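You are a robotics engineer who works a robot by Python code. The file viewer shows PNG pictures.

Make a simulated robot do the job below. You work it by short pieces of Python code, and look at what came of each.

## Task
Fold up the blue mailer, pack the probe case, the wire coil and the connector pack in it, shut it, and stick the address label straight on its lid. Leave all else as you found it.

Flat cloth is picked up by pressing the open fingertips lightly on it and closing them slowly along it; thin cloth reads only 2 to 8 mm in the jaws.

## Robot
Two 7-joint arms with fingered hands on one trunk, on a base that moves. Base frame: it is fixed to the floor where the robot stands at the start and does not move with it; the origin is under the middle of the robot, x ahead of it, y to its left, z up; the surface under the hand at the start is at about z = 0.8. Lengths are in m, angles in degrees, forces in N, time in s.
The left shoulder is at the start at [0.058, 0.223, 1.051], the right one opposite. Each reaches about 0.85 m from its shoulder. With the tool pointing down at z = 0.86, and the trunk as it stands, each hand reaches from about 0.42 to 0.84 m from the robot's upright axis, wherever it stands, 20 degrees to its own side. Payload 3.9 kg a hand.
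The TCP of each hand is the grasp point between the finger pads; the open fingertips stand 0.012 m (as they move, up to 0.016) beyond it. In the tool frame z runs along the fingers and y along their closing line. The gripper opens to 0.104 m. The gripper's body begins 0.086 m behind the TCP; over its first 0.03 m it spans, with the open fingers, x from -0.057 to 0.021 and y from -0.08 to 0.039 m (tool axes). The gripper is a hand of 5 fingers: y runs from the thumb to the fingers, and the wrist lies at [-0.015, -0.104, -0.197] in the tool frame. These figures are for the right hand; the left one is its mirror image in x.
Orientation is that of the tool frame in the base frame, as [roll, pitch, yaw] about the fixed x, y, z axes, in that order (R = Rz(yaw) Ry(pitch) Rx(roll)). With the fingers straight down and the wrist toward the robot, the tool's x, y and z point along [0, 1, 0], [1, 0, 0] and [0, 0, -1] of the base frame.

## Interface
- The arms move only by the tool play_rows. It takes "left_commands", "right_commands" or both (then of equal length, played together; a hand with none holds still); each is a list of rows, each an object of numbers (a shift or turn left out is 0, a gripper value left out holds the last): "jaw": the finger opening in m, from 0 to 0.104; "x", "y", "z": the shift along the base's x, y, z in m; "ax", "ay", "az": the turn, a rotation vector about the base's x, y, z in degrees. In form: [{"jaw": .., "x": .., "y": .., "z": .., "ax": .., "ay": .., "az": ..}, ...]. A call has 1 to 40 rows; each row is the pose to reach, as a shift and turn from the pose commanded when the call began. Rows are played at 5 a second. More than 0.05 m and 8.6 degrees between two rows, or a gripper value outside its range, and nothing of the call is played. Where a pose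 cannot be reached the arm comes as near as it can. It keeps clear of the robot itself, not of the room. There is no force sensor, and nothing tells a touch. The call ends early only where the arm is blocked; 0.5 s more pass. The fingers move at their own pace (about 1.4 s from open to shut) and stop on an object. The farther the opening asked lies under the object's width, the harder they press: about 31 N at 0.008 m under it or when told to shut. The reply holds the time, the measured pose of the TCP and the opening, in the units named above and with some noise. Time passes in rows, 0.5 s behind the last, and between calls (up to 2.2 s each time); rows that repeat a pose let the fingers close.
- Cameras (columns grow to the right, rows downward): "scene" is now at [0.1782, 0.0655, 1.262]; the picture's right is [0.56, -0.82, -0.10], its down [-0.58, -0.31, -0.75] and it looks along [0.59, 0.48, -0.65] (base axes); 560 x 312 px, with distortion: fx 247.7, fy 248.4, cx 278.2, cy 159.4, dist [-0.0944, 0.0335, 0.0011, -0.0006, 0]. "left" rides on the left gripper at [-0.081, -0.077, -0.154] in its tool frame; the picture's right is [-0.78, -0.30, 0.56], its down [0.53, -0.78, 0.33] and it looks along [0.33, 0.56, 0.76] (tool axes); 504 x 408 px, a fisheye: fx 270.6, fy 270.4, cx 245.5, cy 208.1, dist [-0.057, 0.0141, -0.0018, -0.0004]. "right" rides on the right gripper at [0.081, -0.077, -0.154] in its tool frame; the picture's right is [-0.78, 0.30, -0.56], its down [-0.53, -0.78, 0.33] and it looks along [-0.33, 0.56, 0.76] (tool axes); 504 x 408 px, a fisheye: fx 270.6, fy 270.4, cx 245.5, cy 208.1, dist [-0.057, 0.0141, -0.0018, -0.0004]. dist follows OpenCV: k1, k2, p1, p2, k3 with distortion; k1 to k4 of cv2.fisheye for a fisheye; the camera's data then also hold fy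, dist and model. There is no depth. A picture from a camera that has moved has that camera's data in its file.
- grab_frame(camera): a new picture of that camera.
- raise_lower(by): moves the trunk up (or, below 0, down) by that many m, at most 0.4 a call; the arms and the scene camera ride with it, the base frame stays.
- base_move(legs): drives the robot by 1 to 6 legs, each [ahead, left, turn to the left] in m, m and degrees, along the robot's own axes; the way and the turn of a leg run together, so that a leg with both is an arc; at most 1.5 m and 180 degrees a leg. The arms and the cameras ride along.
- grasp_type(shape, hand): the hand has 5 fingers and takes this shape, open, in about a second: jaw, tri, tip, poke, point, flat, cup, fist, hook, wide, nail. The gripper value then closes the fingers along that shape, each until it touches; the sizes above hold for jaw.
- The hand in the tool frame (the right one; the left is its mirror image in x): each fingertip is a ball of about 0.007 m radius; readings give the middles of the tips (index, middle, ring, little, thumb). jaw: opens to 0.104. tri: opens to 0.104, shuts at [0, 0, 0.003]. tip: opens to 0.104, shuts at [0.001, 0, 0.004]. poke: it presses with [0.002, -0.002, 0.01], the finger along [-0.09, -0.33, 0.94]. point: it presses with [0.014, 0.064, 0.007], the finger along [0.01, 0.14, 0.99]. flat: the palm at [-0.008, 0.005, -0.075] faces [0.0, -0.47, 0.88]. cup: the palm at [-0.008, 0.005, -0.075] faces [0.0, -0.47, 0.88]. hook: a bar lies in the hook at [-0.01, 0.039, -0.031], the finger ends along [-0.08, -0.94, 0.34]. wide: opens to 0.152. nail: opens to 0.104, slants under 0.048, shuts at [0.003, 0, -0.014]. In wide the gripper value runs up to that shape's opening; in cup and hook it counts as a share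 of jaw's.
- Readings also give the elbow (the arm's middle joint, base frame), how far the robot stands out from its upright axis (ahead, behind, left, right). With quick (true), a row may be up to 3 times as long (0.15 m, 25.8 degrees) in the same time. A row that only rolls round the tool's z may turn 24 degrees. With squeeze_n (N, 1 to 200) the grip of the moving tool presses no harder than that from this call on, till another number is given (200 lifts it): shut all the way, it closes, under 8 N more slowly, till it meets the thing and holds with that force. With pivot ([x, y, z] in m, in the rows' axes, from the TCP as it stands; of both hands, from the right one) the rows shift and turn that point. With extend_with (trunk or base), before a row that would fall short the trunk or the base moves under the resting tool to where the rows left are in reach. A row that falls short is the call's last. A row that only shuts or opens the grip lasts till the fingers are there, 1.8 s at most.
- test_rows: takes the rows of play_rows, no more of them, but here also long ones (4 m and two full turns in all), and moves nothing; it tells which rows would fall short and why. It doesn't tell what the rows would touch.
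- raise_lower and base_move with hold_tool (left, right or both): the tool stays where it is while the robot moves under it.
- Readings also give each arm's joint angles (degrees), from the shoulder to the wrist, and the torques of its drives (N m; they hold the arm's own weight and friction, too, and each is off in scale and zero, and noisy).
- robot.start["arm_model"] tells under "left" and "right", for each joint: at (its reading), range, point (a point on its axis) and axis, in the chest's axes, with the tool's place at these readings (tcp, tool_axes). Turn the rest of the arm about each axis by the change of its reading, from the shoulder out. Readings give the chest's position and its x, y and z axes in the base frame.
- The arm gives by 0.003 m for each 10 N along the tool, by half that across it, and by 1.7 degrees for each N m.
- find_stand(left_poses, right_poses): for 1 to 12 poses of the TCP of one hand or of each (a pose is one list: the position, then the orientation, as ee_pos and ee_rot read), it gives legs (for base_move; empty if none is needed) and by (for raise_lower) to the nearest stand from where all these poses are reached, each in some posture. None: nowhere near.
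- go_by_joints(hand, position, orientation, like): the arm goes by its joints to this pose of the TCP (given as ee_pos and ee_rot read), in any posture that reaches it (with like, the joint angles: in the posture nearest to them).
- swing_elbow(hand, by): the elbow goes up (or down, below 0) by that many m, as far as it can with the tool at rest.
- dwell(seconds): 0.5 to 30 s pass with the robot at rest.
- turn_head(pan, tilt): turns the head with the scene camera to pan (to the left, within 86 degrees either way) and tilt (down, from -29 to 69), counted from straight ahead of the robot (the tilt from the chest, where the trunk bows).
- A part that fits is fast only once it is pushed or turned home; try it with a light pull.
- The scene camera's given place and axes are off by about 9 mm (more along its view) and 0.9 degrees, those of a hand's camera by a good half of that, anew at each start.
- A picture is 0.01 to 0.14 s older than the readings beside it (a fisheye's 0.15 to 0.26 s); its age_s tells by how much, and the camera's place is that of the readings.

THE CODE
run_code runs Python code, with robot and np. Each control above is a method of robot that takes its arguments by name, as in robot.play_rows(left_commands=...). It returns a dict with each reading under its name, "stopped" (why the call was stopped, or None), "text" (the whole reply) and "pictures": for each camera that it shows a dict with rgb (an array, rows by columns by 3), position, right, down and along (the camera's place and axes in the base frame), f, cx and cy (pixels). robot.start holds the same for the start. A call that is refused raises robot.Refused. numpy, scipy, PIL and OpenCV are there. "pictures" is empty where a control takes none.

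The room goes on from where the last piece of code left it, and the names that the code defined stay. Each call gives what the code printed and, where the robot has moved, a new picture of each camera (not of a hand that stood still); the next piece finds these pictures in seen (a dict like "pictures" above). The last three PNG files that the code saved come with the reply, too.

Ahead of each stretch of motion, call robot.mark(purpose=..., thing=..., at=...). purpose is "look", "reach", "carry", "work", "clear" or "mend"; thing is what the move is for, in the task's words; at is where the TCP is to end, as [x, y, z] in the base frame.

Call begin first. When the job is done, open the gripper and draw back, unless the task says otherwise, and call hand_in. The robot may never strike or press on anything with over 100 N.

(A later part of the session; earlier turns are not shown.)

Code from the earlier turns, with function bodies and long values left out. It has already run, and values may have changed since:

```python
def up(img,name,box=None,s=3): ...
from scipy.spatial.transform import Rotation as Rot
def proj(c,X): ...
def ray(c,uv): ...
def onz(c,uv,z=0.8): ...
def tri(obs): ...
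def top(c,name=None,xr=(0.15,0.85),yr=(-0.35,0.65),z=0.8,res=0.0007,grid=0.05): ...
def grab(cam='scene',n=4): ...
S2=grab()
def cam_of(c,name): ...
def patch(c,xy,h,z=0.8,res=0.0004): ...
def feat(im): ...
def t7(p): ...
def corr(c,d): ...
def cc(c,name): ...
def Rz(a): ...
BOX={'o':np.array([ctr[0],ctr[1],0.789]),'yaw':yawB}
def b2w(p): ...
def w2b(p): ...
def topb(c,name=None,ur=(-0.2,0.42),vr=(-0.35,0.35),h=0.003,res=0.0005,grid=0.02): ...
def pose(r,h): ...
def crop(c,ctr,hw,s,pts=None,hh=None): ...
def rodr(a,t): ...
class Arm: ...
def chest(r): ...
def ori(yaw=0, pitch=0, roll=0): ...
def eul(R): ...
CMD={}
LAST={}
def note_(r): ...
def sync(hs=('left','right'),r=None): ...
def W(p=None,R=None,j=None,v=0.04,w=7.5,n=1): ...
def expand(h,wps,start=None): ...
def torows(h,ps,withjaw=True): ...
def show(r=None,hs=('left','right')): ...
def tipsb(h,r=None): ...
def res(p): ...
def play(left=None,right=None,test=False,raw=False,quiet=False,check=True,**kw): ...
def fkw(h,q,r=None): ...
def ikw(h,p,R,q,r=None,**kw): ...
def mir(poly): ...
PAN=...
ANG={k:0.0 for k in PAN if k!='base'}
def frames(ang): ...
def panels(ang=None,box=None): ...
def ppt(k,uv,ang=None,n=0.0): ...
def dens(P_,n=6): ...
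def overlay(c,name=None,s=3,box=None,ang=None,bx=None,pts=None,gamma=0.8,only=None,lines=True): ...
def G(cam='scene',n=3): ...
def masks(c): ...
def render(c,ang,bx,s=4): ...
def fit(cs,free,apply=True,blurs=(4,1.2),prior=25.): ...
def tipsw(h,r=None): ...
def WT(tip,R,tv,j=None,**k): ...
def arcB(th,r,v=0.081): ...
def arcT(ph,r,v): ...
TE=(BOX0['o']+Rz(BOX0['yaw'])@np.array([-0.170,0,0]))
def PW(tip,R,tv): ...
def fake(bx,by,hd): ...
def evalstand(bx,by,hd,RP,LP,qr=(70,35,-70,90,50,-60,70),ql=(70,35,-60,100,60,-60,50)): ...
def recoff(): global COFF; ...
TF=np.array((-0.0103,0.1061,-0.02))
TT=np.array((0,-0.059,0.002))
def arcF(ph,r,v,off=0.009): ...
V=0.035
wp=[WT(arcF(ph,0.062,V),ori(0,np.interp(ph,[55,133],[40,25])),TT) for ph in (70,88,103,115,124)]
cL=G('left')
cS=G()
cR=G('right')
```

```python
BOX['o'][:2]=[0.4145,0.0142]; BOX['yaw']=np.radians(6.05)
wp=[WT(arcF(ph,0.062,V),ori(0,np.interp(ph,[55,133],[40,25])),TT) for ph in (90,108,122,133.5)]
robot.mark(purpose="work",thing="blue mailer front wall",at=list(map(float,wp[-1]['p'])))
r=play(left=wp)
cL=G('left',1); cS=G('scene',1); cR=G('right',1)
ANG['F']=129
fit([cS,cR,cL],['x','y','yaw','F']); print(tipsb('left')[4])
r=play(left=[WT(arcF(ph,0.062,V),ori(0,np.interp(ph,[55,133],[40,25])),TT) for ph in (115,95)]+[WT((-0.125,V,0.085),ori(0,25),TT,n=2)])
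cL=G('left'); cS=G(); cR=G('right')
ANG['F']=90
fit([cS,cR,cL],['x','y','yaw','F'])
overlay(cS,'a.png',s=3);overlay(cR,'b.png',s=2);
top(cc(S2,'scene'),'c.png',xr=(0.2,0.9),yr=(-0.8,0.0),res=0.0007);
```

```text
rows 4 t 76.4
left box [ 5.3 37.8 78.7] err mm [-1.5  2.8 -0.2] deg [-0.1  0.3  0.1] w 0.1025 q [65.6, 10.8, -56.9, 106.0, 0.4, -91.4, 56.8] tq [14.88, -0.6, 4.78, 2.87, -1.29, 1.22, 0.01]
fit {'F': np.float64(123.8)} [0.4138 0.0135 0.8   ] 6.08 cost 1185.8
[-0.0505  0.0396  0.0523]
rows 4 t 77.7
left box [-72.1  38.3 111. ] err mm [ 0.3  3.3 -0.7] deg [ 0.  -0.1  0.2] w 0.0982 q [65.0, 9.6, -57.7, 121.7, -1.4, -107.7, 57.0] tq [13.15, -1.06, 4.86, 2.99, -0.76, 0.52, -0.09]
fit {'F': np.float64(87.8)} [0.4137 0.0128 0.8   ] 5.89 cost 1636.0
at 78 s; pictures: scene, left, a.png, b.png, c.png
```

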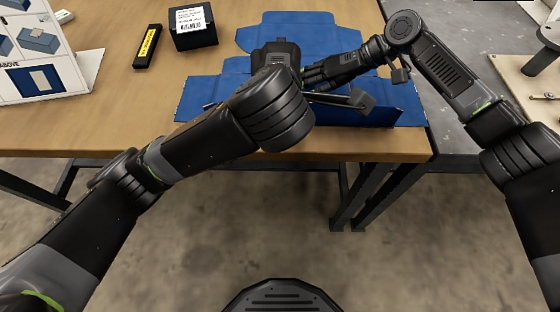

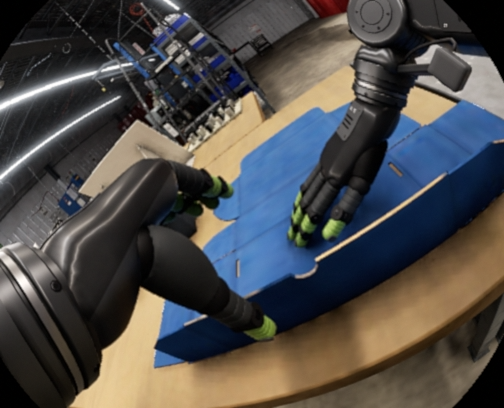

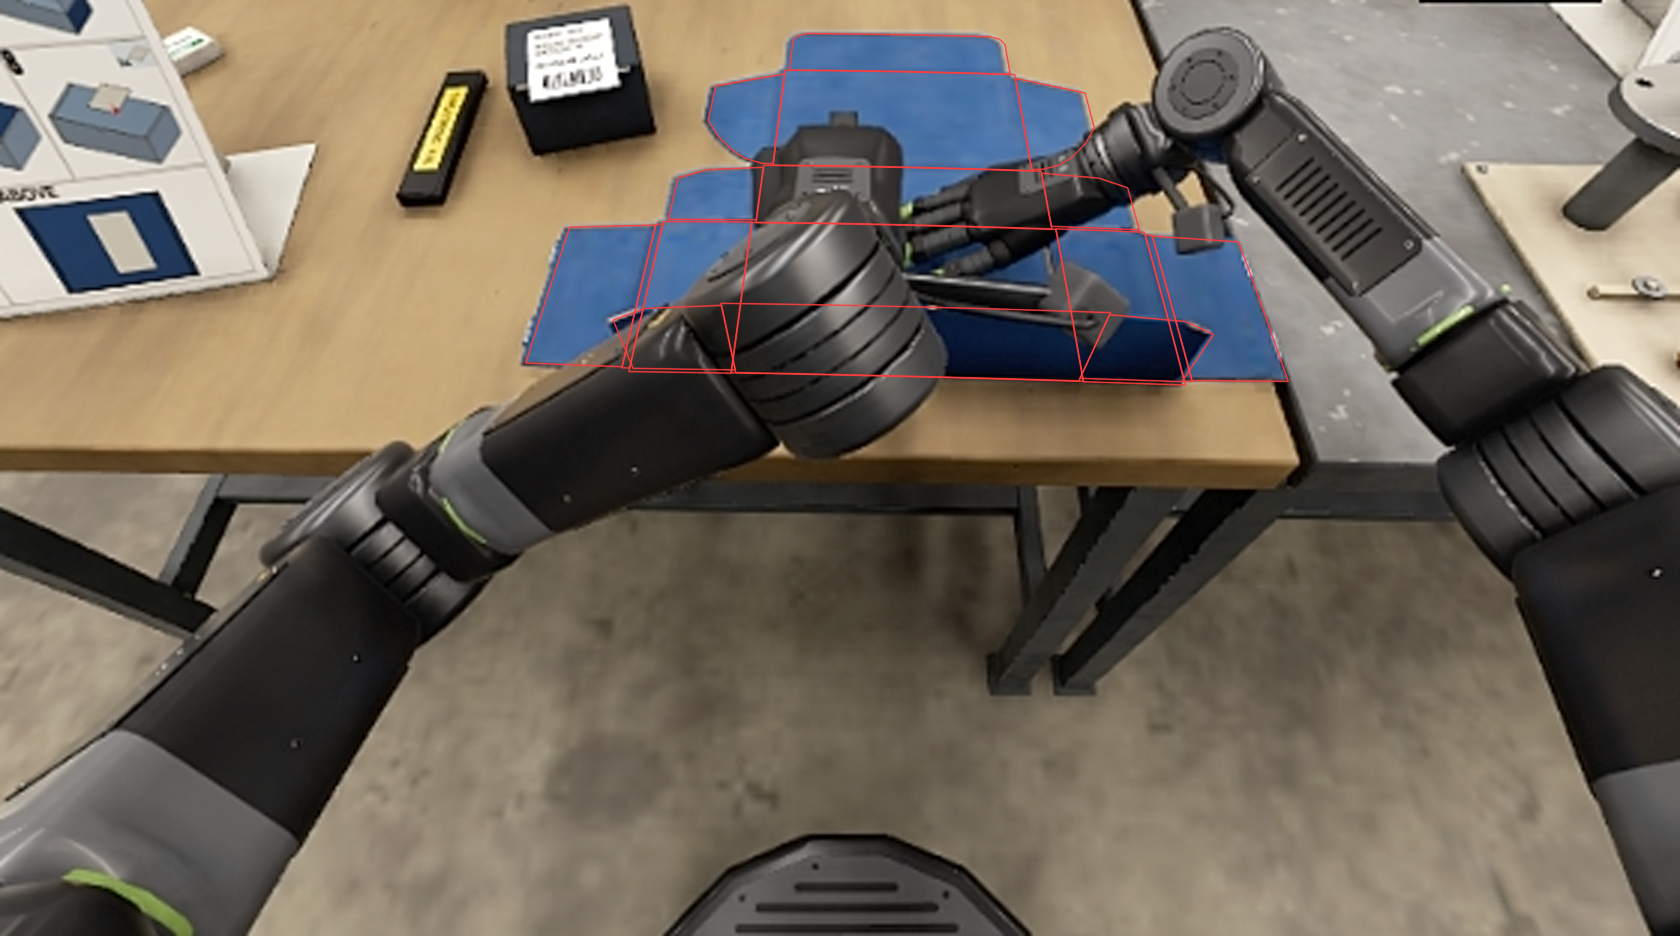

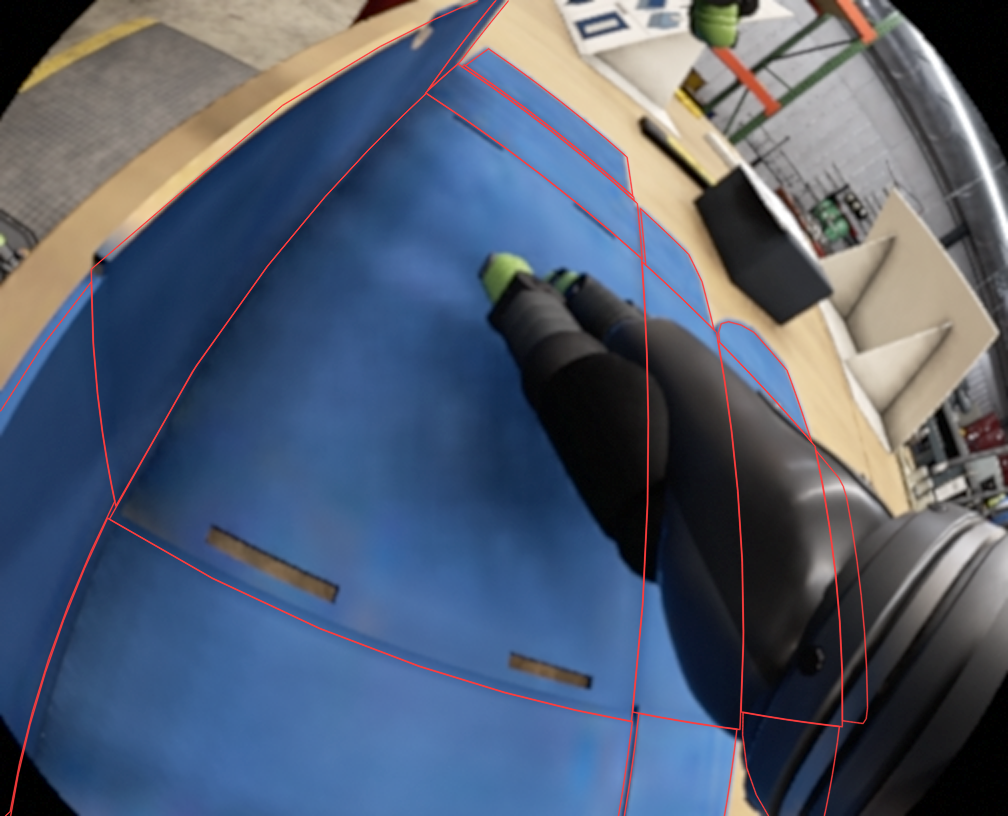

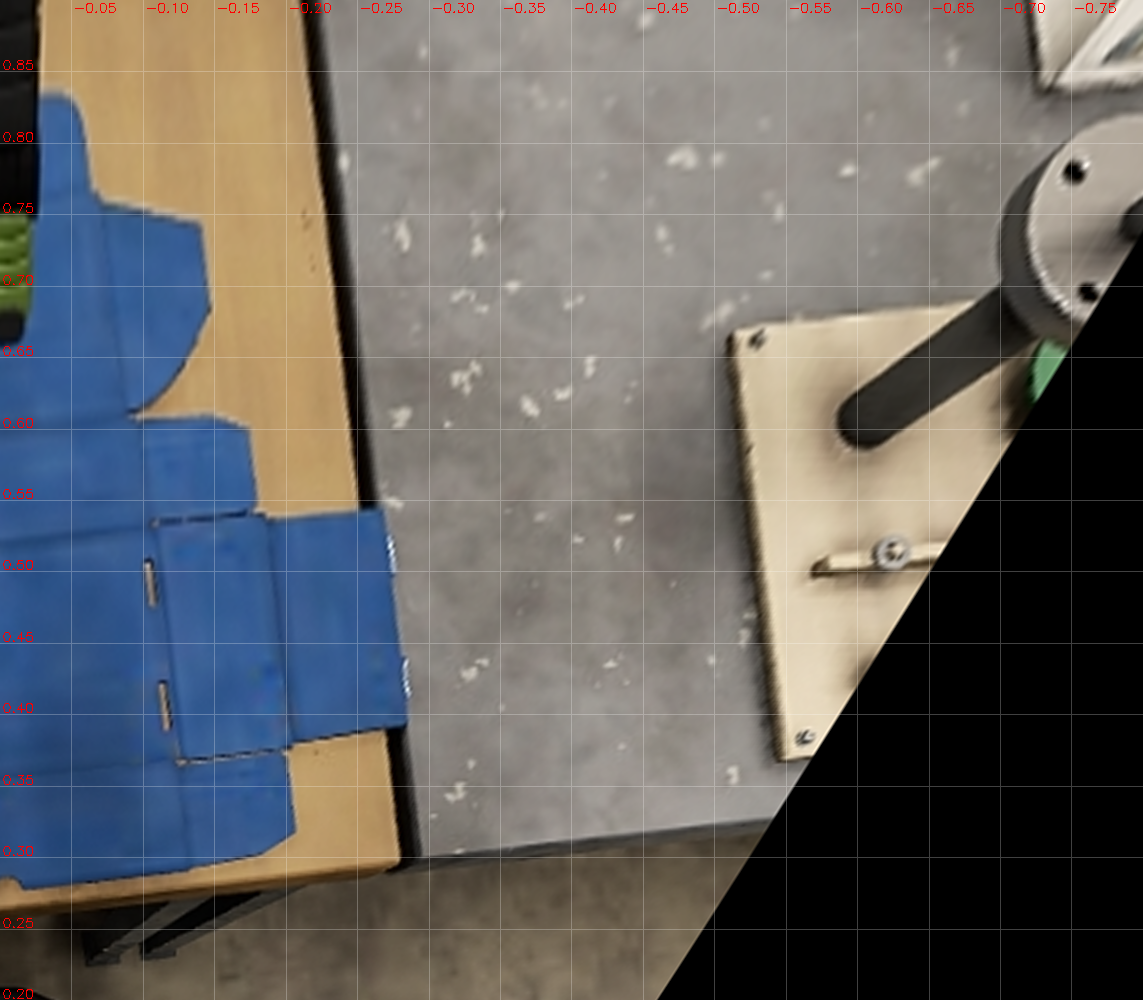

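```python
BOX['o'][:2]=[0.4139,0.0135]; BOX['yaw']=np.radians(6.0); ANG['F']=88
print(w2b(TE))
Bsave={'o':BOX['o'].copy(),'yaw':BOX['yaw']}
BOX['o']=b2w((-0.093,0.015,0))
TFI=np.array((0.012,0.096,-0.025))
RP=[PW((0.15,-0.225,0.04),ori(92,15),TFI),PW((0.145,-0.10,0.028),ori(95,29),TFI),PW(arcB(70,0.066,-0.10),ori(97,29),TFI),PW(arcB(125,0.066,-0.10),ori(97,29),TFI)]
LP=[PW((-0.082,0.03,0.055),ori(0,5),(0,0,0)),PW((-0.05,0.03,0.2),ori(0,-10),(0,0,0)),PW((0.0,-0.02,0.008),ori(-85,5),(0.0103,0.106,-0.02))]
for s_ in [(-0.197,-0.023,8),(-0.14,-0.12,15),(-0.15,-0.2,22),(-0.2,-0.15,20)]: evalstand(*s_,RP,LP,qr=(72,37,-58,82,94,-68,-46))
print(robot.find_stand(left_poses=[list(p)+eul(R) for p,R in LP],right_poses=[list(p)+eul(R) for p,R in RP])['text'])
BOX.update(Bsave)
```

```text
[-0.1505 -0.0033  0.    ]
stand -0.197 -0.023 8
   right [  92.   25.  -36.    2.   85. -105. -111.] err 0.034 1.5 wrist(chest) [ 0.61 -0.49  0.03] elbow z 1.02
   right [  85.   16.  -24.    2.   89. -100. -110.] err 0.024 0.7 wrist(chest) [ 0.65 -0.39 -0.04] elbow z 0.98
   right [ 170.  -23.  -20.    2.   90. -113. -172.] err 0.814 150.6 wrist(chest) [0.12 0.02 0.56] elbow z 1.33
   right [ 170.  -23.  -20.    2.   89. -106. -172.] err 0.818 151.2 wrist(chest) [0.12 0.02 0.56] elbow z 1.33
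   left [107.  19. -96. 130.  52. -97. 109.] err 0.000 0.0 wrist(chest) [0.26 0.02 0.03] elbow z 1.08
   left [129.  21. -90. 107.  92. -88.  84.] err 0.000 0.0 wrist(chest) [0.31 0.02 0.22] elbow z 1.20
   left [ 73.  39. -68. 101.  93. -62. -35.] err 0.000 0.0 wrist(chest) [ 0.47  0.18 -0.  ] elbow z 0.93
stand -0.14 -0.12 15
   right [ 70.  49. -48.  60. 115. -86. -81.] err 0.000 0.0 wrist(chest) [ 0.55 -0.47  0.  ] elbow z 0.94
   right [ 62.  34. -39.  58. 114. -80. -82.] err 0.000 0.0 wrist(chest) [ 0.59 -0.37 -0.06] elbow z 0.88
   right [ 59.  40. -39.  73. 117. -78. -75.] err 0.000 0.0 wrist(chest) [ 0.55 -0.36 -0.04] elbow z 0.88
   right [ 48.  46. -34.  90. 116. -72. -70.] err 0.000 0.0 wrist(chest) [ 0.5  -0.35 -0.06] elbow z 0.86
   left [104.  32. -94. 143.  49. -95. 101.] err 0.000 0.0 wrist(chest) [0.23 0.09 0.03] elbow z 1.06
   left [129.  32. -87. 119.  93. -88.  79.] err 0.000 0.0 wrist(chest) [0.28 0.08 0.21] elbow z 1.18
   left [ 71.  46. -65. 105. 100. -66. -46.] err 0.000 0.0 wrist(chest) [ 0.46  0.22 -0.  ] elbow z 0.94
stand -0.15 -0.2 22
   right [ 64.  52. -43.  68. 113. -80. -73.] err 0.000 0.0 wrist(chest) [ 0.53 -0.47 -0.  ] elbow z 0.93
   right [ 59.  34. -35.  61. 111. -74. -77.] err 0.000 0.0 wrist(chest) [ 0.58 -0.37 -0.07] elbow z 0.87
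   right [ 56.  40. -35.  75. 112. -72. -69.] err 0.000 0.0 wrist(chest) [ 0.54 -0.36 -0.04] elbow z 0.87
   right [ 46.  45. -33.  92. 111. -66. -64.] err 0.000 0.0 wrist(chest) [ 0.49 -0.34 -0.06] elbow z 0.86
   left [100.  43. -90. 138.  48. -83.  82.] err 0.000 0.0 wrist(chest) [0.28 0.13 0.04] elbow z 1.04
   left [126.  35. -88. 112.  92. -84.  63.] err 0.000 0.0 wrist(chest) [0.33 0.1  0.22] elbow z 1.17
   left [ 75.  40. -66.  89. 107. -74. -61.] err 0.000 0.0 wrist(chest) [0.52 0.23 0.01] elbow z 0.94
stand -0.2 -0.15 20
   right [ 75.  42. -43.  39. 107. -92. -87.] err 0.000 0.0 wrist(chest) [ 0.57 -0.51  0.01] elbow z 0.95
   right [ 70.  28. -35.  35. 109. -86. -91.] err 0.000 0.0 wrist(chest) [ 0.62 -0.41 -0.06] elbow z 0.91
   right [ 65.  37. -38.  56. 115. -82. -80.] err 0.000 0.0 wrist(chest) [ 0.59 -0.4  -0.03] elbow z 0.90
   right [ 53.  44. -33.  77. 116. -75. -73.] err 0.000 0.0 wrist(chest) [ 0.53 -0.39 -0.05] elbow z 0.87
   left [103.  31. -94. 129.  49. -83.  87.] err 0.000 0.0 wrist(chest) [0.31 0.07 0.04] elbow z 1.06
   left [126.  26. -90. 103.  90. -83.  65.] err 0.000 0.0 wrist(chest) [0.35 0.05 0.23] elbow z 1.18
   left [ 77.  32. -67.  82. 104. -72. -58.] err 0.000 0.0 wrist(chest) [0.54 0.18 0.01] elbow z 0.94
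legs: [[0.075, -0.075, 0.0], [0.0, 0.0, 15.0]]
by: -0.1
at 78 s; pictures: scene
```

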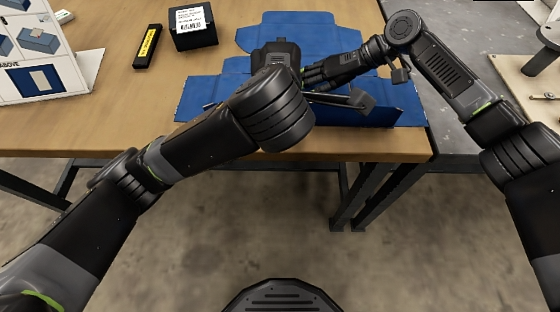

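```python
Dw=Rz(BOX['yaw'])@np.array([-0.093,0.015,0])
pr=CMD['right'][0].copy(); pl=CMD['left'][0].copy()
robot.mark(purpose="work",thing="blue mailer",at=list(map(float,pr+Dw)))
r=play(right=[W(pr+Dw*0.08+[0,0,0.004],n=1),W(pr+Dw+[0,0,0.004],v=0.014),W(pr+Dw+[0,0,0.03],n=2),W(pr+Dw+[0.02,-0.04,0.12],ori(86,8))],
       left=[W(pl+Dw*0.25+[0,0.01,0.02],ori(0,18),n=1),W(pl+Dw+[0,0.06,0.05],ori(-5,8),n=7)])
robot.mark(purpose="reach",thing="blue mailer back wall",at=list(map(float,b2w((0.06,-0.2,0.03)))))
x,y,h0=LAST['robot x, y, heading']
def leg_to(bx,by,hd):
    x,y,h0=LAST['robot x, y, heading']; dth=np.radians(hd-h0); d=Rz(np.radians(h0)).T@np.array([bx-x,by-y,0])
    if abs(dth)>1e-4: d=Rz(-dth/2)@d*(dth/2)/np.sin(dth/2)
    return [float(d[0]),float(d[1]),float(hd-h0)]
lg=leg_to(-0.16,-0.08,15); print(lg)
r=note_(robot.base_move(legs=[lg])); print(r['robot x, y, heading'],r['stopped']); sync(); show()
BOX['o']=BOX['o']+Dw
cL=G('left'); cS=G(); cR=G('right')
fit([cS,cR,cL],['x','y','yaw','F']); print(w2b(TE))
overlay(cS,'a.png',s=3);
```

```text
rows 13 t 81.5
left box [-158.4  111.3  162.2] err mm [0.9 1.7 0.5] deg [-0.2 -0.5 -0.3] w 0.0982 q [85.4, 26.3, -53.0, 135.2, 48.5, -117.7, 72.9] tq [13.7, 1.13, 4.9, 0.08, -0.62, -8.43, -0.06]
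right box [-59.1 -94.6  88.4] err mm [-1.3  0.7  0.9] deg [ 0.2  0.3 -0. ] w 0.0 q [78.5, 44.7, -53.1, 93.1, 104.5, -76.5, -41.8] tq [14.68, 2.07, 5.28, 1.86, 0.53, 1.12, 0.09]
[0.02524109650733142, -0.06364562188276988, 7.0]
[-0.1631, -0.0817, 15.1] None
left box [-141.7  105.6  161.1] err mm [0. 0. 0.] deg [0. 0. 0.] w 0.0982 q [85.4, 26.3, -53.0, 135.3, 48.5, -117.7, 72.9] tq [12.94, 0.78, 4.85, -0.29, -0.74, -8.41, -0.05]
right box [-17.3 -87.1  89. ] err mm [0. 0. 0.] deg [0. 0. 0.] w 0.0 q [78.4, 44.8, -53.0, 93.5, 104.2, -76.5, -41.8] tq [15.85, 2.85, 5.67, 1.78, 0.57, 0.9, 0.13]
fit {'F': np.float64(87.0)} [0.3147 0.0101 0.8   ] 9.32 cost 1496.5
[-0.0521 -0.0073  0.    ]
at 83 s; pictures: scene, right, left, a.png
```

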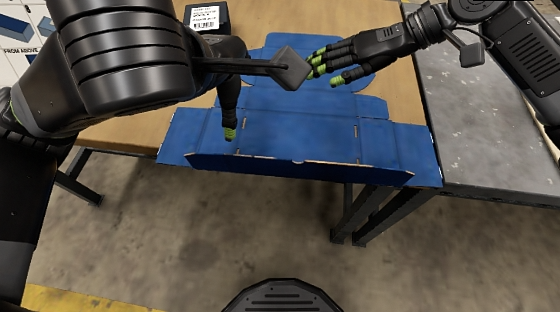

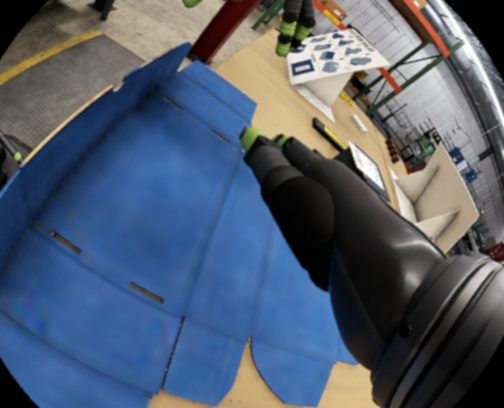

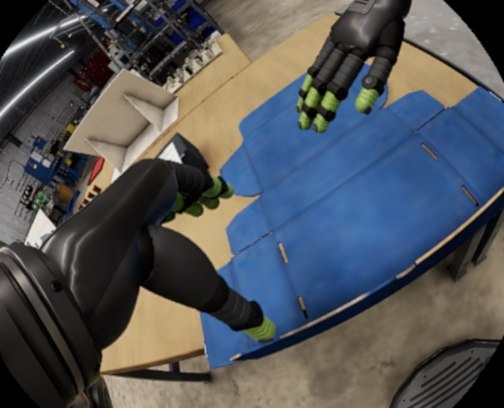

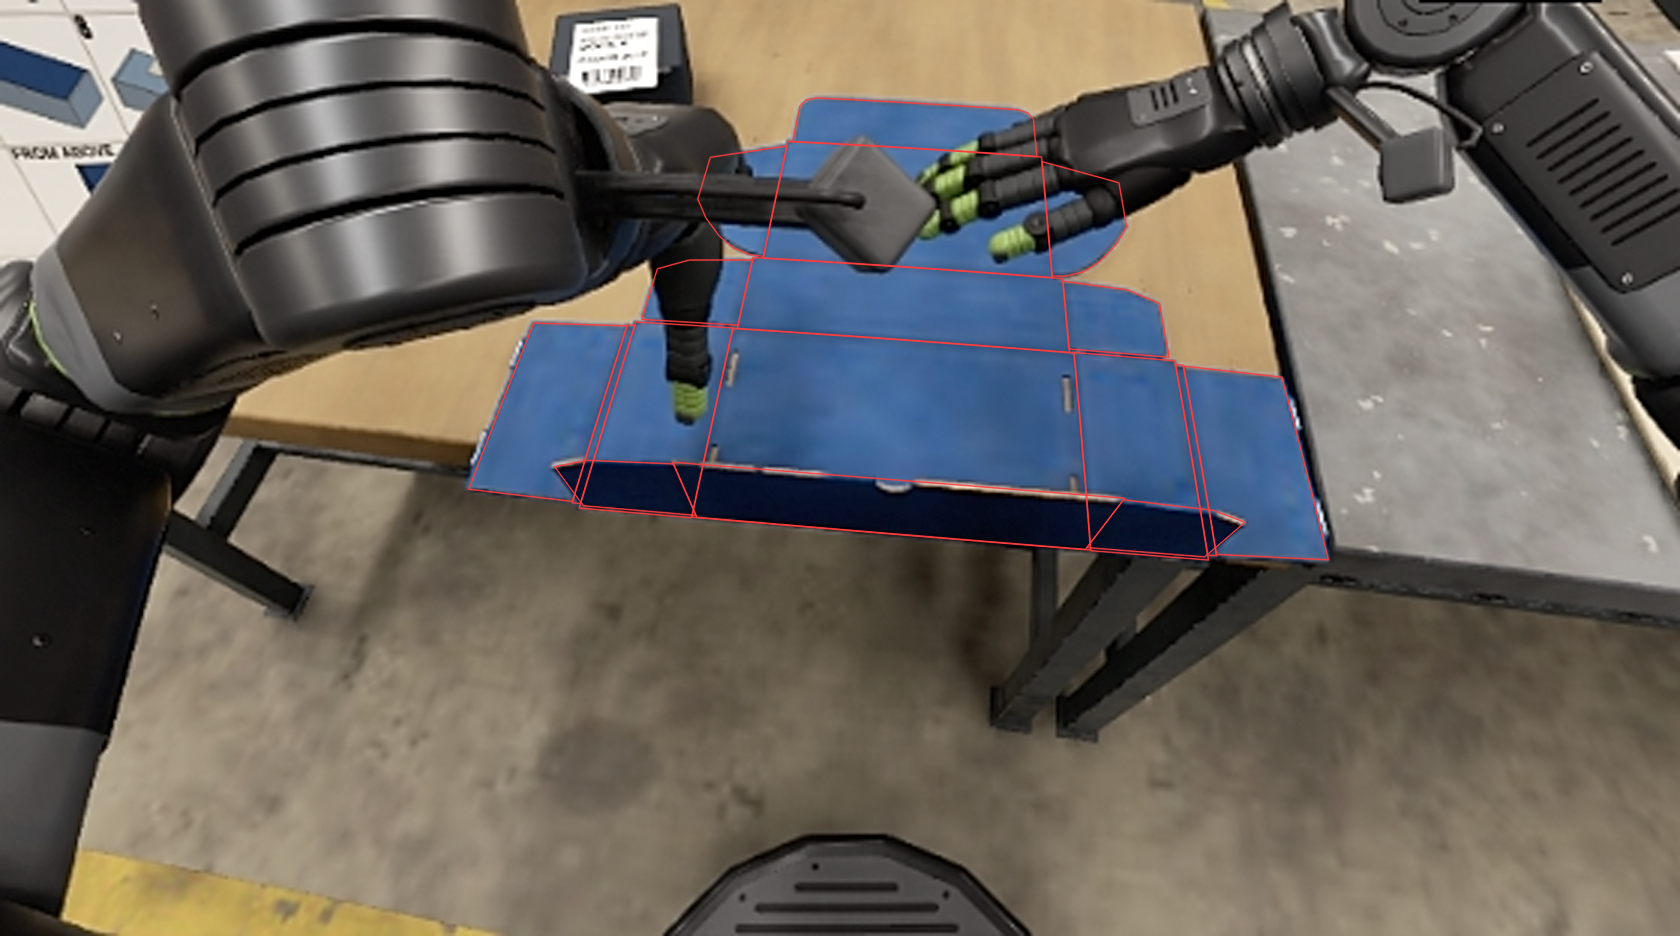

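```python
robot.mark(purpose="reach",thing="blue mailer front wall",at=list(map(float,b2w((-0.083,0.035,0.055)))))
r=note_(robot.swing_elbow(hand='left',by=0.13)); print(r['left_elbow'],r['stopped']); sync(['left']); show(hs=['left'])
print(LAST['right_elbow'])
lw=[W(b2w((-0.086,0.04,0.10)),ori(0,4),0.05),W(b2w((-0.0845,0.035,0.052)),ori(0,3),0.04,v=0.025)]
rw=[WT((0.16,-0.235,0.09),ori(90,10),TFI),WT((0.16,-0.235,0.035),ori(92,15),TFI,v=0.03)]
play(left=lw,right=rw,test=True)
```

```text
[0.043, 0.3946, 1.1206] None
left box [-36.4 104.9 160.4] err mm [0. 0. 0.] deg [0. 0. 0.] w 0.0982 q [113.5, 37.1, -81.3, 135.5, 62.0, -94.7, 88.8] tq [11.81, -0.01, 5.59, -2.33, -0.79, -0.02, -0.1]
[0.2323, -0.4339, 0.9756]
10 rows: right hand would fall short: row 7, 8, 9, 10 (row 7: the arm is stretched; short by 0.01 m and 0.0 degrees; the last pose is in reach with the trunk moved by -0.15 m; with extend_with the robot looks for a place from which the rows are in reach)
left fingertips at the last pose, as now bent (base frame): [[0.287, 0.033, 0.852], [0.284, 0.05, 0.851], [0.282, 0.066, 0.854], [0.276, 0.081, 0.874], [0.169, 0.02, 0.848]]
right fingertips at the last pose, as now bent (base frame): [[0.511, -0.196, 0.835], [0.532, -0.181, 0.833], [0.554, -0.187, 0.835], [0.581, -0.207, 0.837], [0.491, -0.245, 0.846]]
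at 84 s; pictures: scene, left
```

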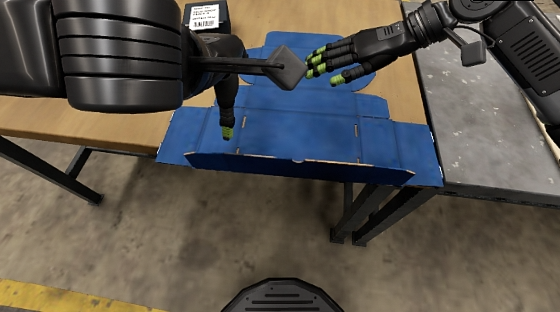

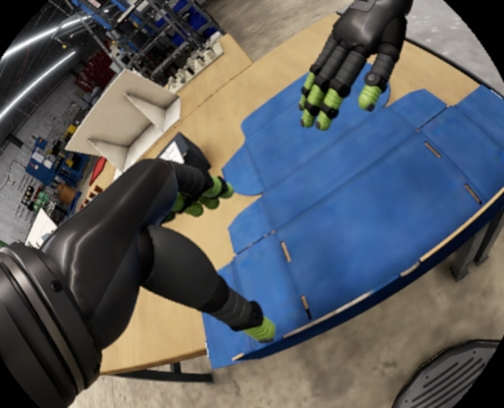

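```python
r=play(left=lw+[W(j=0.0,n=1)],squeeze_n=15)
print(r['left_fingertips'])
cL=G('left'); cS=G(); cR=G('right')
fit([cS,cR,cL],['x','y','yaw','F'],apply=False)
overlay(cL,'a.png',s=3);
```

```text
rows 6 t 88.9
left box [-82.4  32.8  51. ] err mm [ 2.1 -2.2 -1. ] deg [-0.3  0.  -0. ] w 0.0 q [102.6, 19.6, -93.2, 136.0, 50.7, -100.8, 108.1] tq [12.62, -0.11, 5.3, -0.53, -0.72, -0.41, -0.02]
[[-0.0072, 0.0037, 0.0047], [0.0106, 0.004, 0.0031], [0.028, 0.0039, -0.0011], [0.0433, 0.0021, -0.0114], [-0.0017, -0.0086, 0.0019]]
fit {'F': np.float64(83.2)} [0.3173 0.0131 0.8   ] 11.53 cost 1549.0
at 89 s; pictures: scene, left, a.png
```

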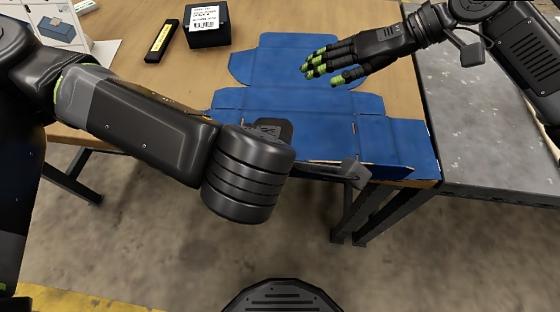

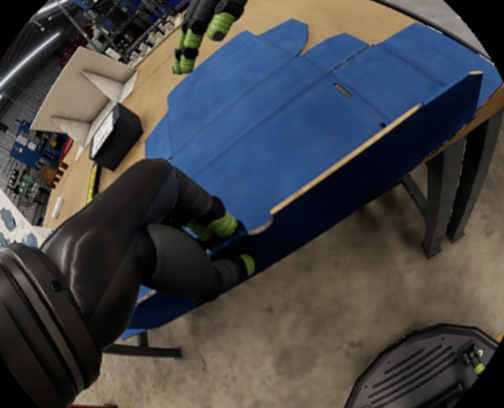

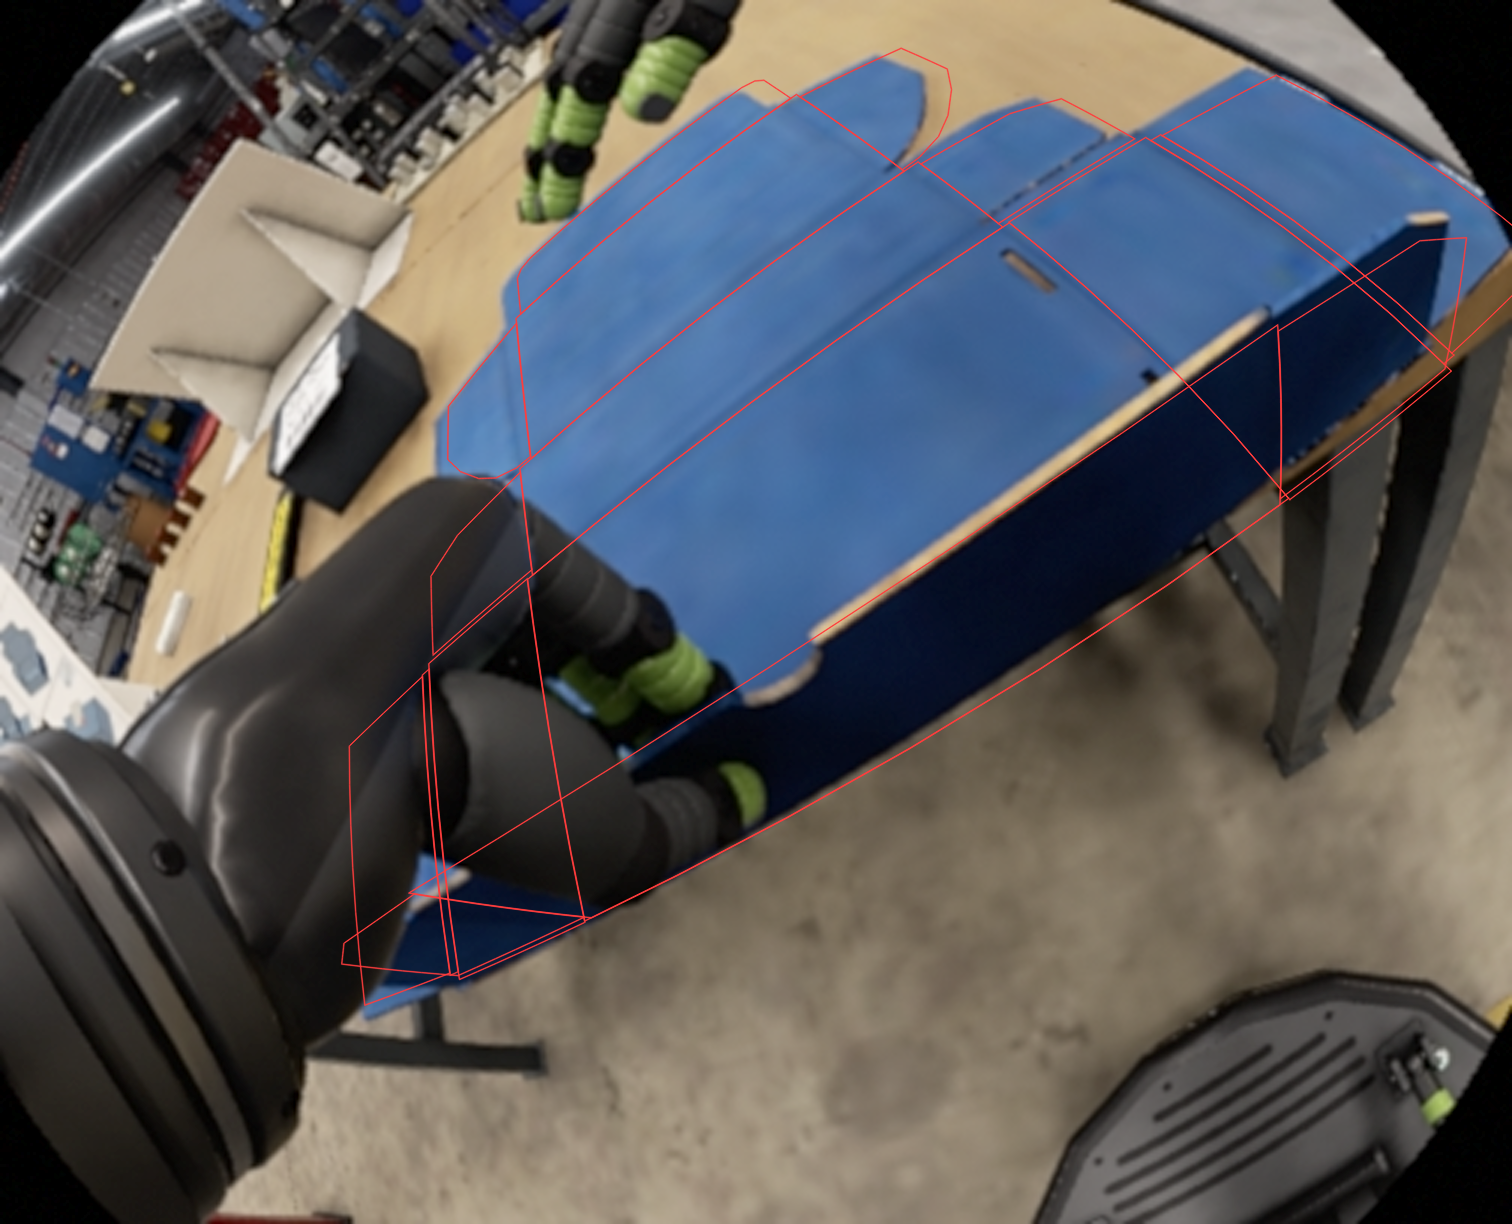

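```python
FA={'o':np.array([0.3173,0.0131,0.8]),'yaw':np.radians(11.5)}
FB={'o':np.array([0.3185,0.020,0.8]),'yaw':np.radians(6.0)}
pl0,Rl0=CMD['left'][0].copy(),CMD['left'][1].copy()
pl_b=Rz(FA['yaw']).T@(pl0-FA['o']); Rl_b=Rz(FA['yaw']).T@Rl0
def tilted(t,al,frac=0.75):
    o=FA['o']+(FB['o']-FA['o'])*t; yw=FA['yaw']+(FB['yaw']-FA['yaw'])*t
    Rt=Rot.from_euler('y',al,degrees=True).as_matrix(); c=np.array([0.3895,0,0])
    return W(o+Rz(yw)@(Rt@(pl_b-c)+c),Rz(yw)@Rot.from_euler('y',al*frac,degrees=True).as_matrix()@Rl_b)
BOX.update({'o':FB['o'].copy(),'yaw':FB['yaw']})
lw=[tilted(t,1.0*t) for t in np.linspace(0,1,8)[1:]]+[tilted(1,al) for al in np.linspace(1,17,8)[1:]]
rw=[WT((0.155,-0.235,0.10),ori(88,10),TFI),WT((0.16,-0.235,0.035),ori(88,17),TFI,v=0.02)]
robot.mark(purpose="work",thing="blue mailer",at=list(map(float,lw[-1]['p'])))
r=play(left=lw,right=rw)
print(LAST['left_elbow'],LAST['right_elbow'])
cL=G('left'); cS=G(); cR=G('right')
overlay(cS,'a.png',s=3,lines=False);overlay(cR,'b.png',s=3,lines=False,pts=tipsw('right'));
```

```text
rows 14 t 92.8
left box [-48.9  34.4 188.9] err mm [ 1.4 -1.4  0.1] deg [ 0.1 -0.3  0. ] w 0.0 q [116.1, 24.9, -77.6, 116.3, 83.0, -95.8, 80.0] tq [13.49, 0.07, 6.28, -2.03, -0.64, 0.12, 0.0]
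right box [ 169.  -321.   -15.1] err mm [-0.1 -1.2  1.9] deg [0.1 0.7 0.1] w 0.0 q [70.4, 47.1, -43.6, 45.0, 113.8, -90.5, -89.0] tq [15.62, 6.2, 3.93, 3.65, 0.9, 0.06, 0.16]
[0.0821, 0.3392, 1.1488] [0.2148, -0.45, 0.9555]
at 93 s; pictures: scene, right, left, a.png, b.png
```

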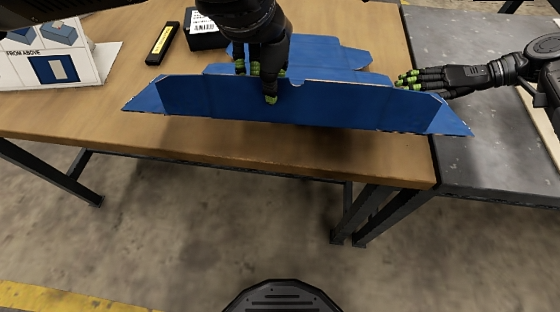

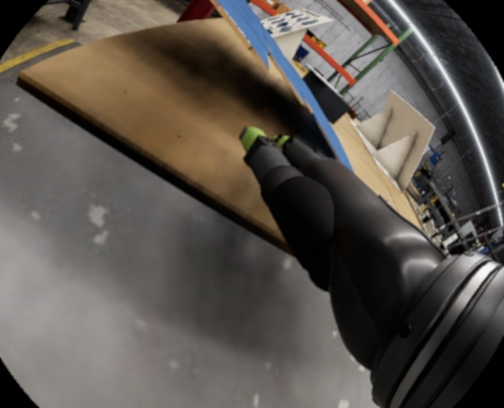

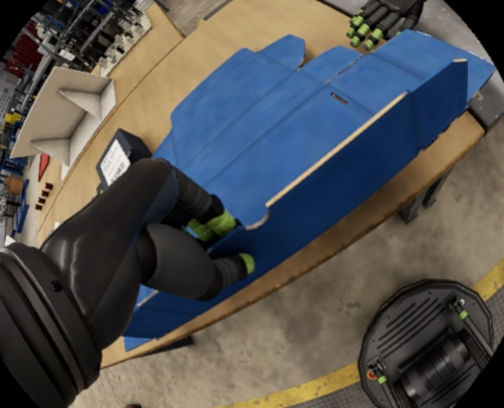

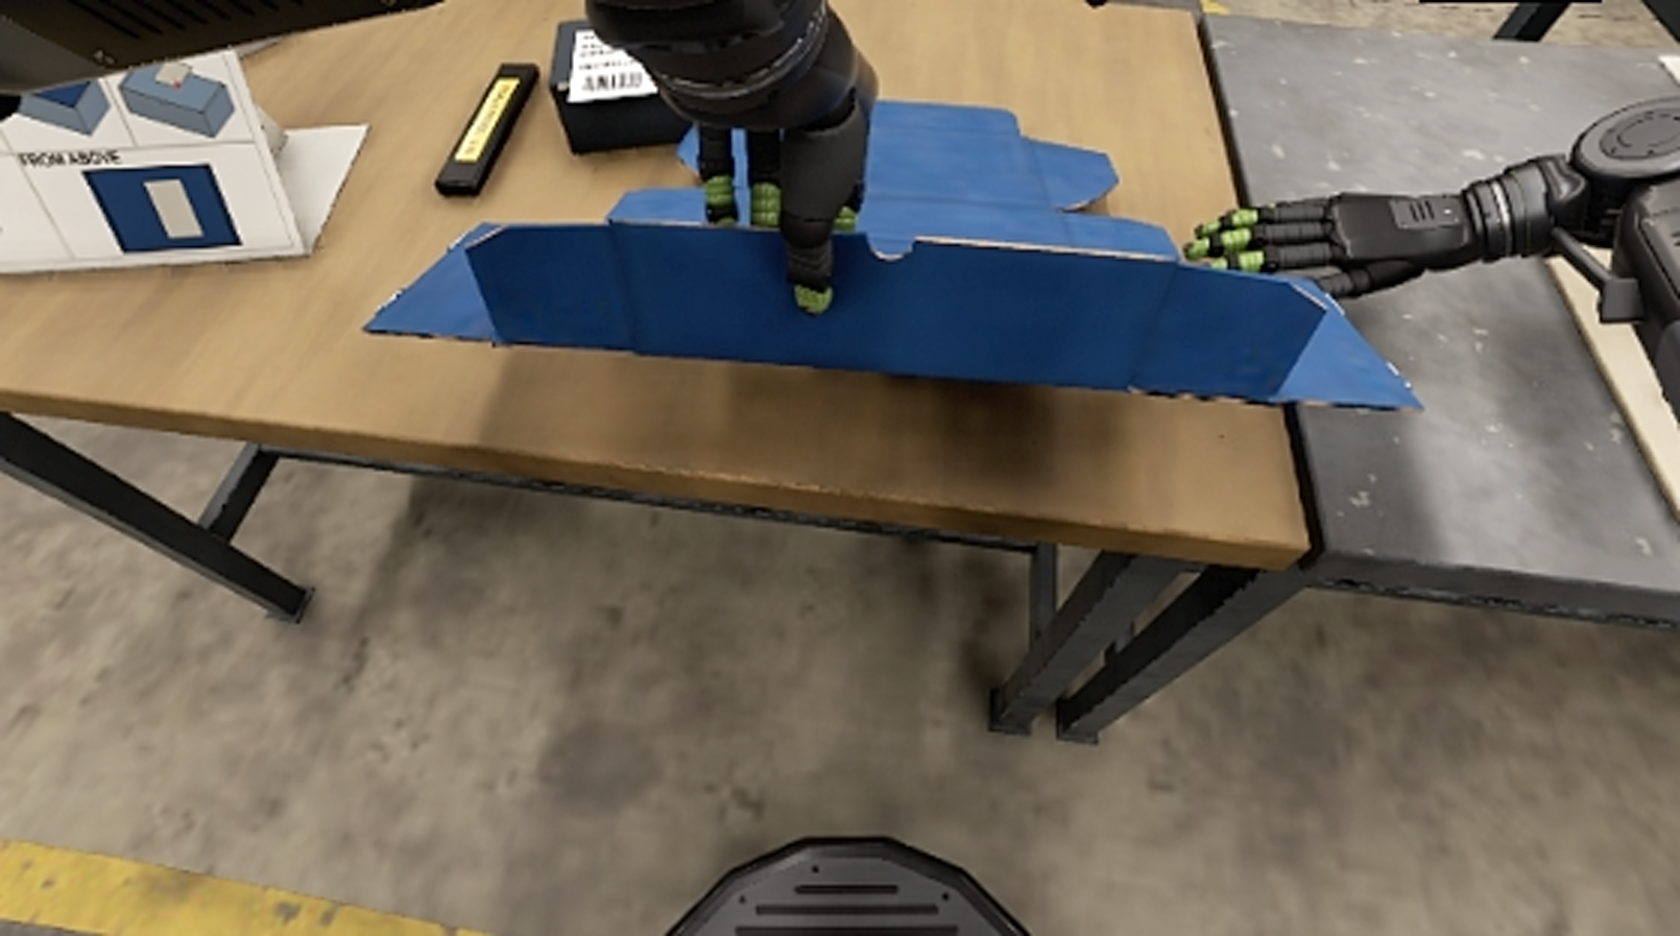

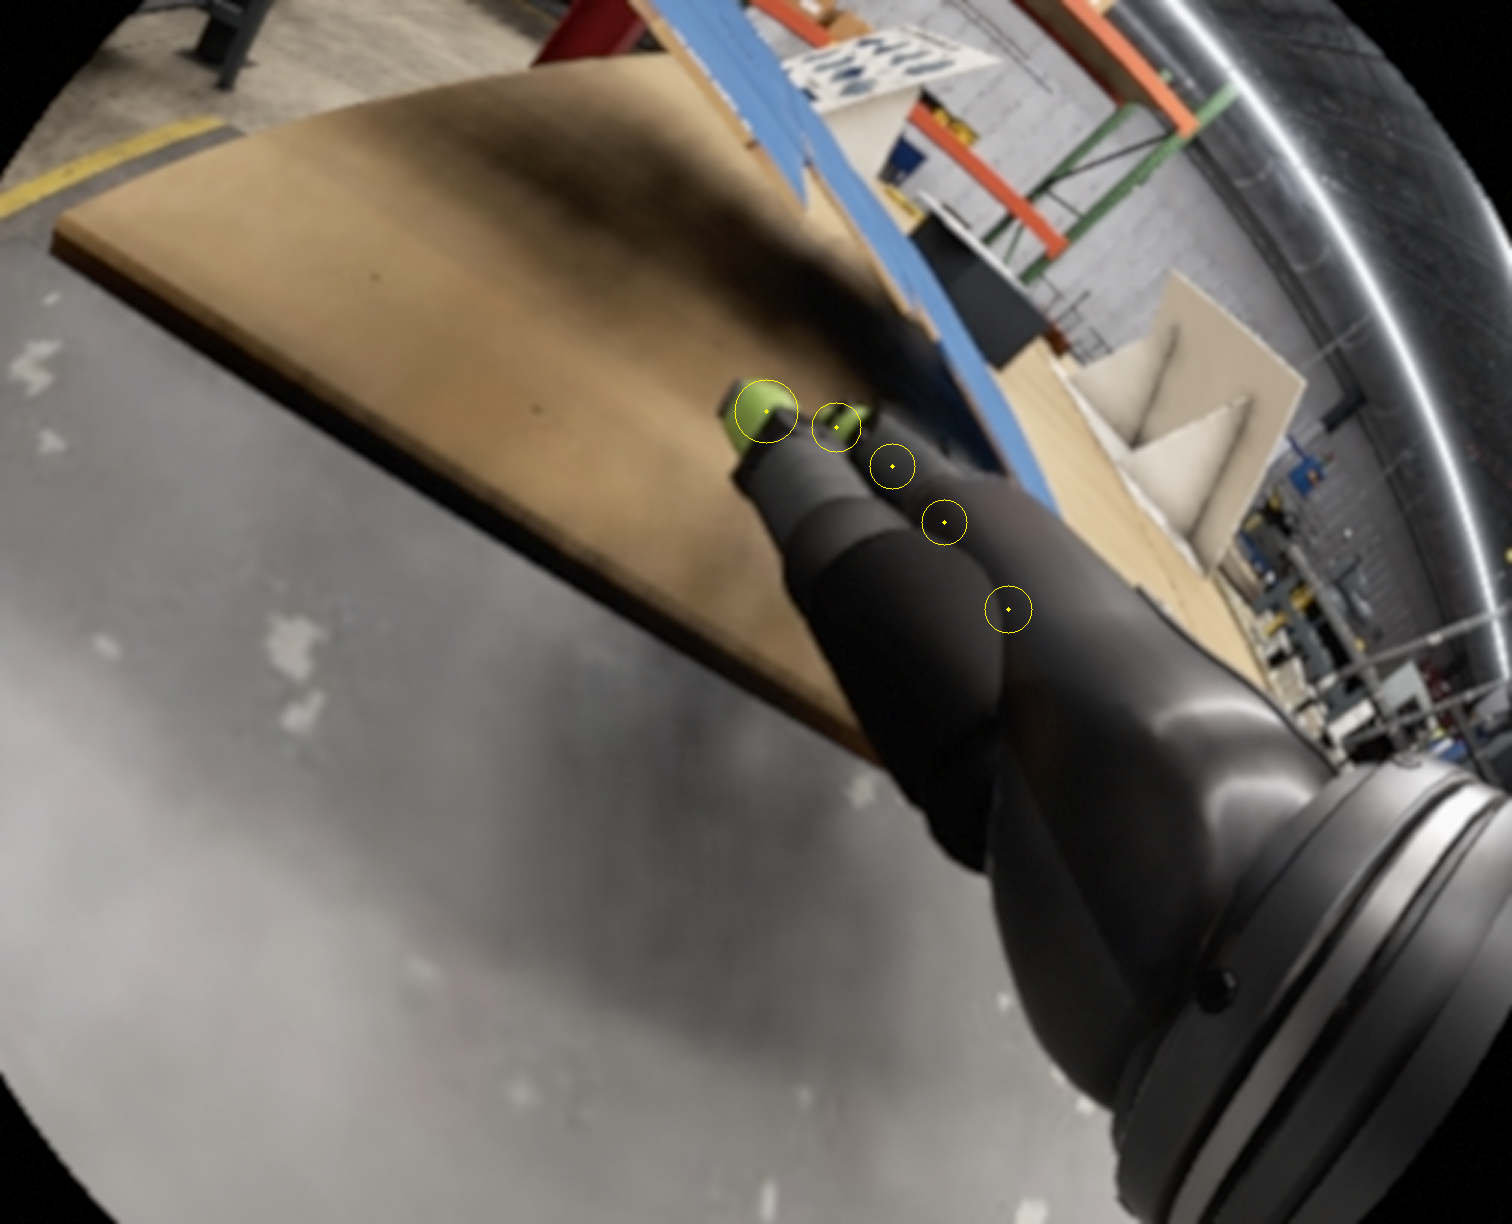

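```python
def panels(ang=None,box=None):
    ang=ang or ANG; box=box or BOX; T=frames(ang); Rb=Rz(box['yaw'])@Rot.from_euler('xy',[ang.get('rol',0),ang.get('pit',0)],degrees=True).as_matrix()
    return {k:(np.c_[np.array(PAN[k][3])/1000,np.zeros(len(PAN[k][3]))]@T[k][0].T+T[k][1])@Rb.T+box['o'] for k in PAN}
ANG.update(pit=18,rol=0,B=2,lid=2,T=1,F=85)
BOX['o']=FB['o']+Rz(FB['yaw'])@np.array([0.017,0,0.11])
fit([cS,cR,cL],['x','y','z','yaw','pit','rol','F','B','lid','T','oR','oL'])
PT=panels(); BT={'o':BOX['o'].copy(),'yaw':BOX['yaw']}
overlay(cS,'a.png',s=3);overlay(cR,'b.png',s=2);overlay(cL,'c.png',s=2)
BOX.update({'o':FB['o'].copy(),'yaw':FB['yaw']})
for k in ['eBR','wR','B','iR','T']: print(k,(w2b(PT[k])*1000).round(0).tolist())
```

```text
fit {'pit': np.float64(18.4), 'rol': np.float64(0.7), 'F': np.float64(81.1), 'B': np.float64(-0.3), 'lid': np.float64(2.9), 'T': np.float64(1.1), 'oR': np.float64(0.1), 'oL': np.float64(-1.0)} [0.3344 0.0276 0.914 ] 9.67 cost 1474.7
eBR [[106.0, -116.0, 87.0], [110.0, -193.0, 86.0], [163.0, -190.0, 68.0], [173.0, -164.0, 64.0], [173.0, -112.0, 64.0]]
wR [[178.0, -103.0, 62.0], [179.0, -114.0, 62.0], [187.0, -129.0, 60.0], [200.0, -143.0, 56.0], [222.0, -157.0, 50.0], [246.0, -168.0, 43.0], [303.0, -164.0, 27.0], [320.0, -94.0, 22.0]]
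B [[102.0, -116.0, 88.0], [87.0, 138.0, 91.0], [161.0, 143.0, 66.0], [176.0, -112.0, 63.0]]
iR [[-44.0, -213.0, 137.0], [104.0, -203.0, 88.0], [106.0, -279.0, 88.0], [-37.0, -289.0, 136.0]]
T [[326.0, -89.0, 20.0], [312.0, 140.0, 23.0], [368.0, 143.0, 8.0], [378.0, 139.0, 6.0], [383.0, 129.0, 4.0], [395.0, -70.0, 2.0], [391.0, -80.0, 3.0], [382.0, -85.0, 5.0]]
at 93 s; pictures: a.png, b.png, c.png
```

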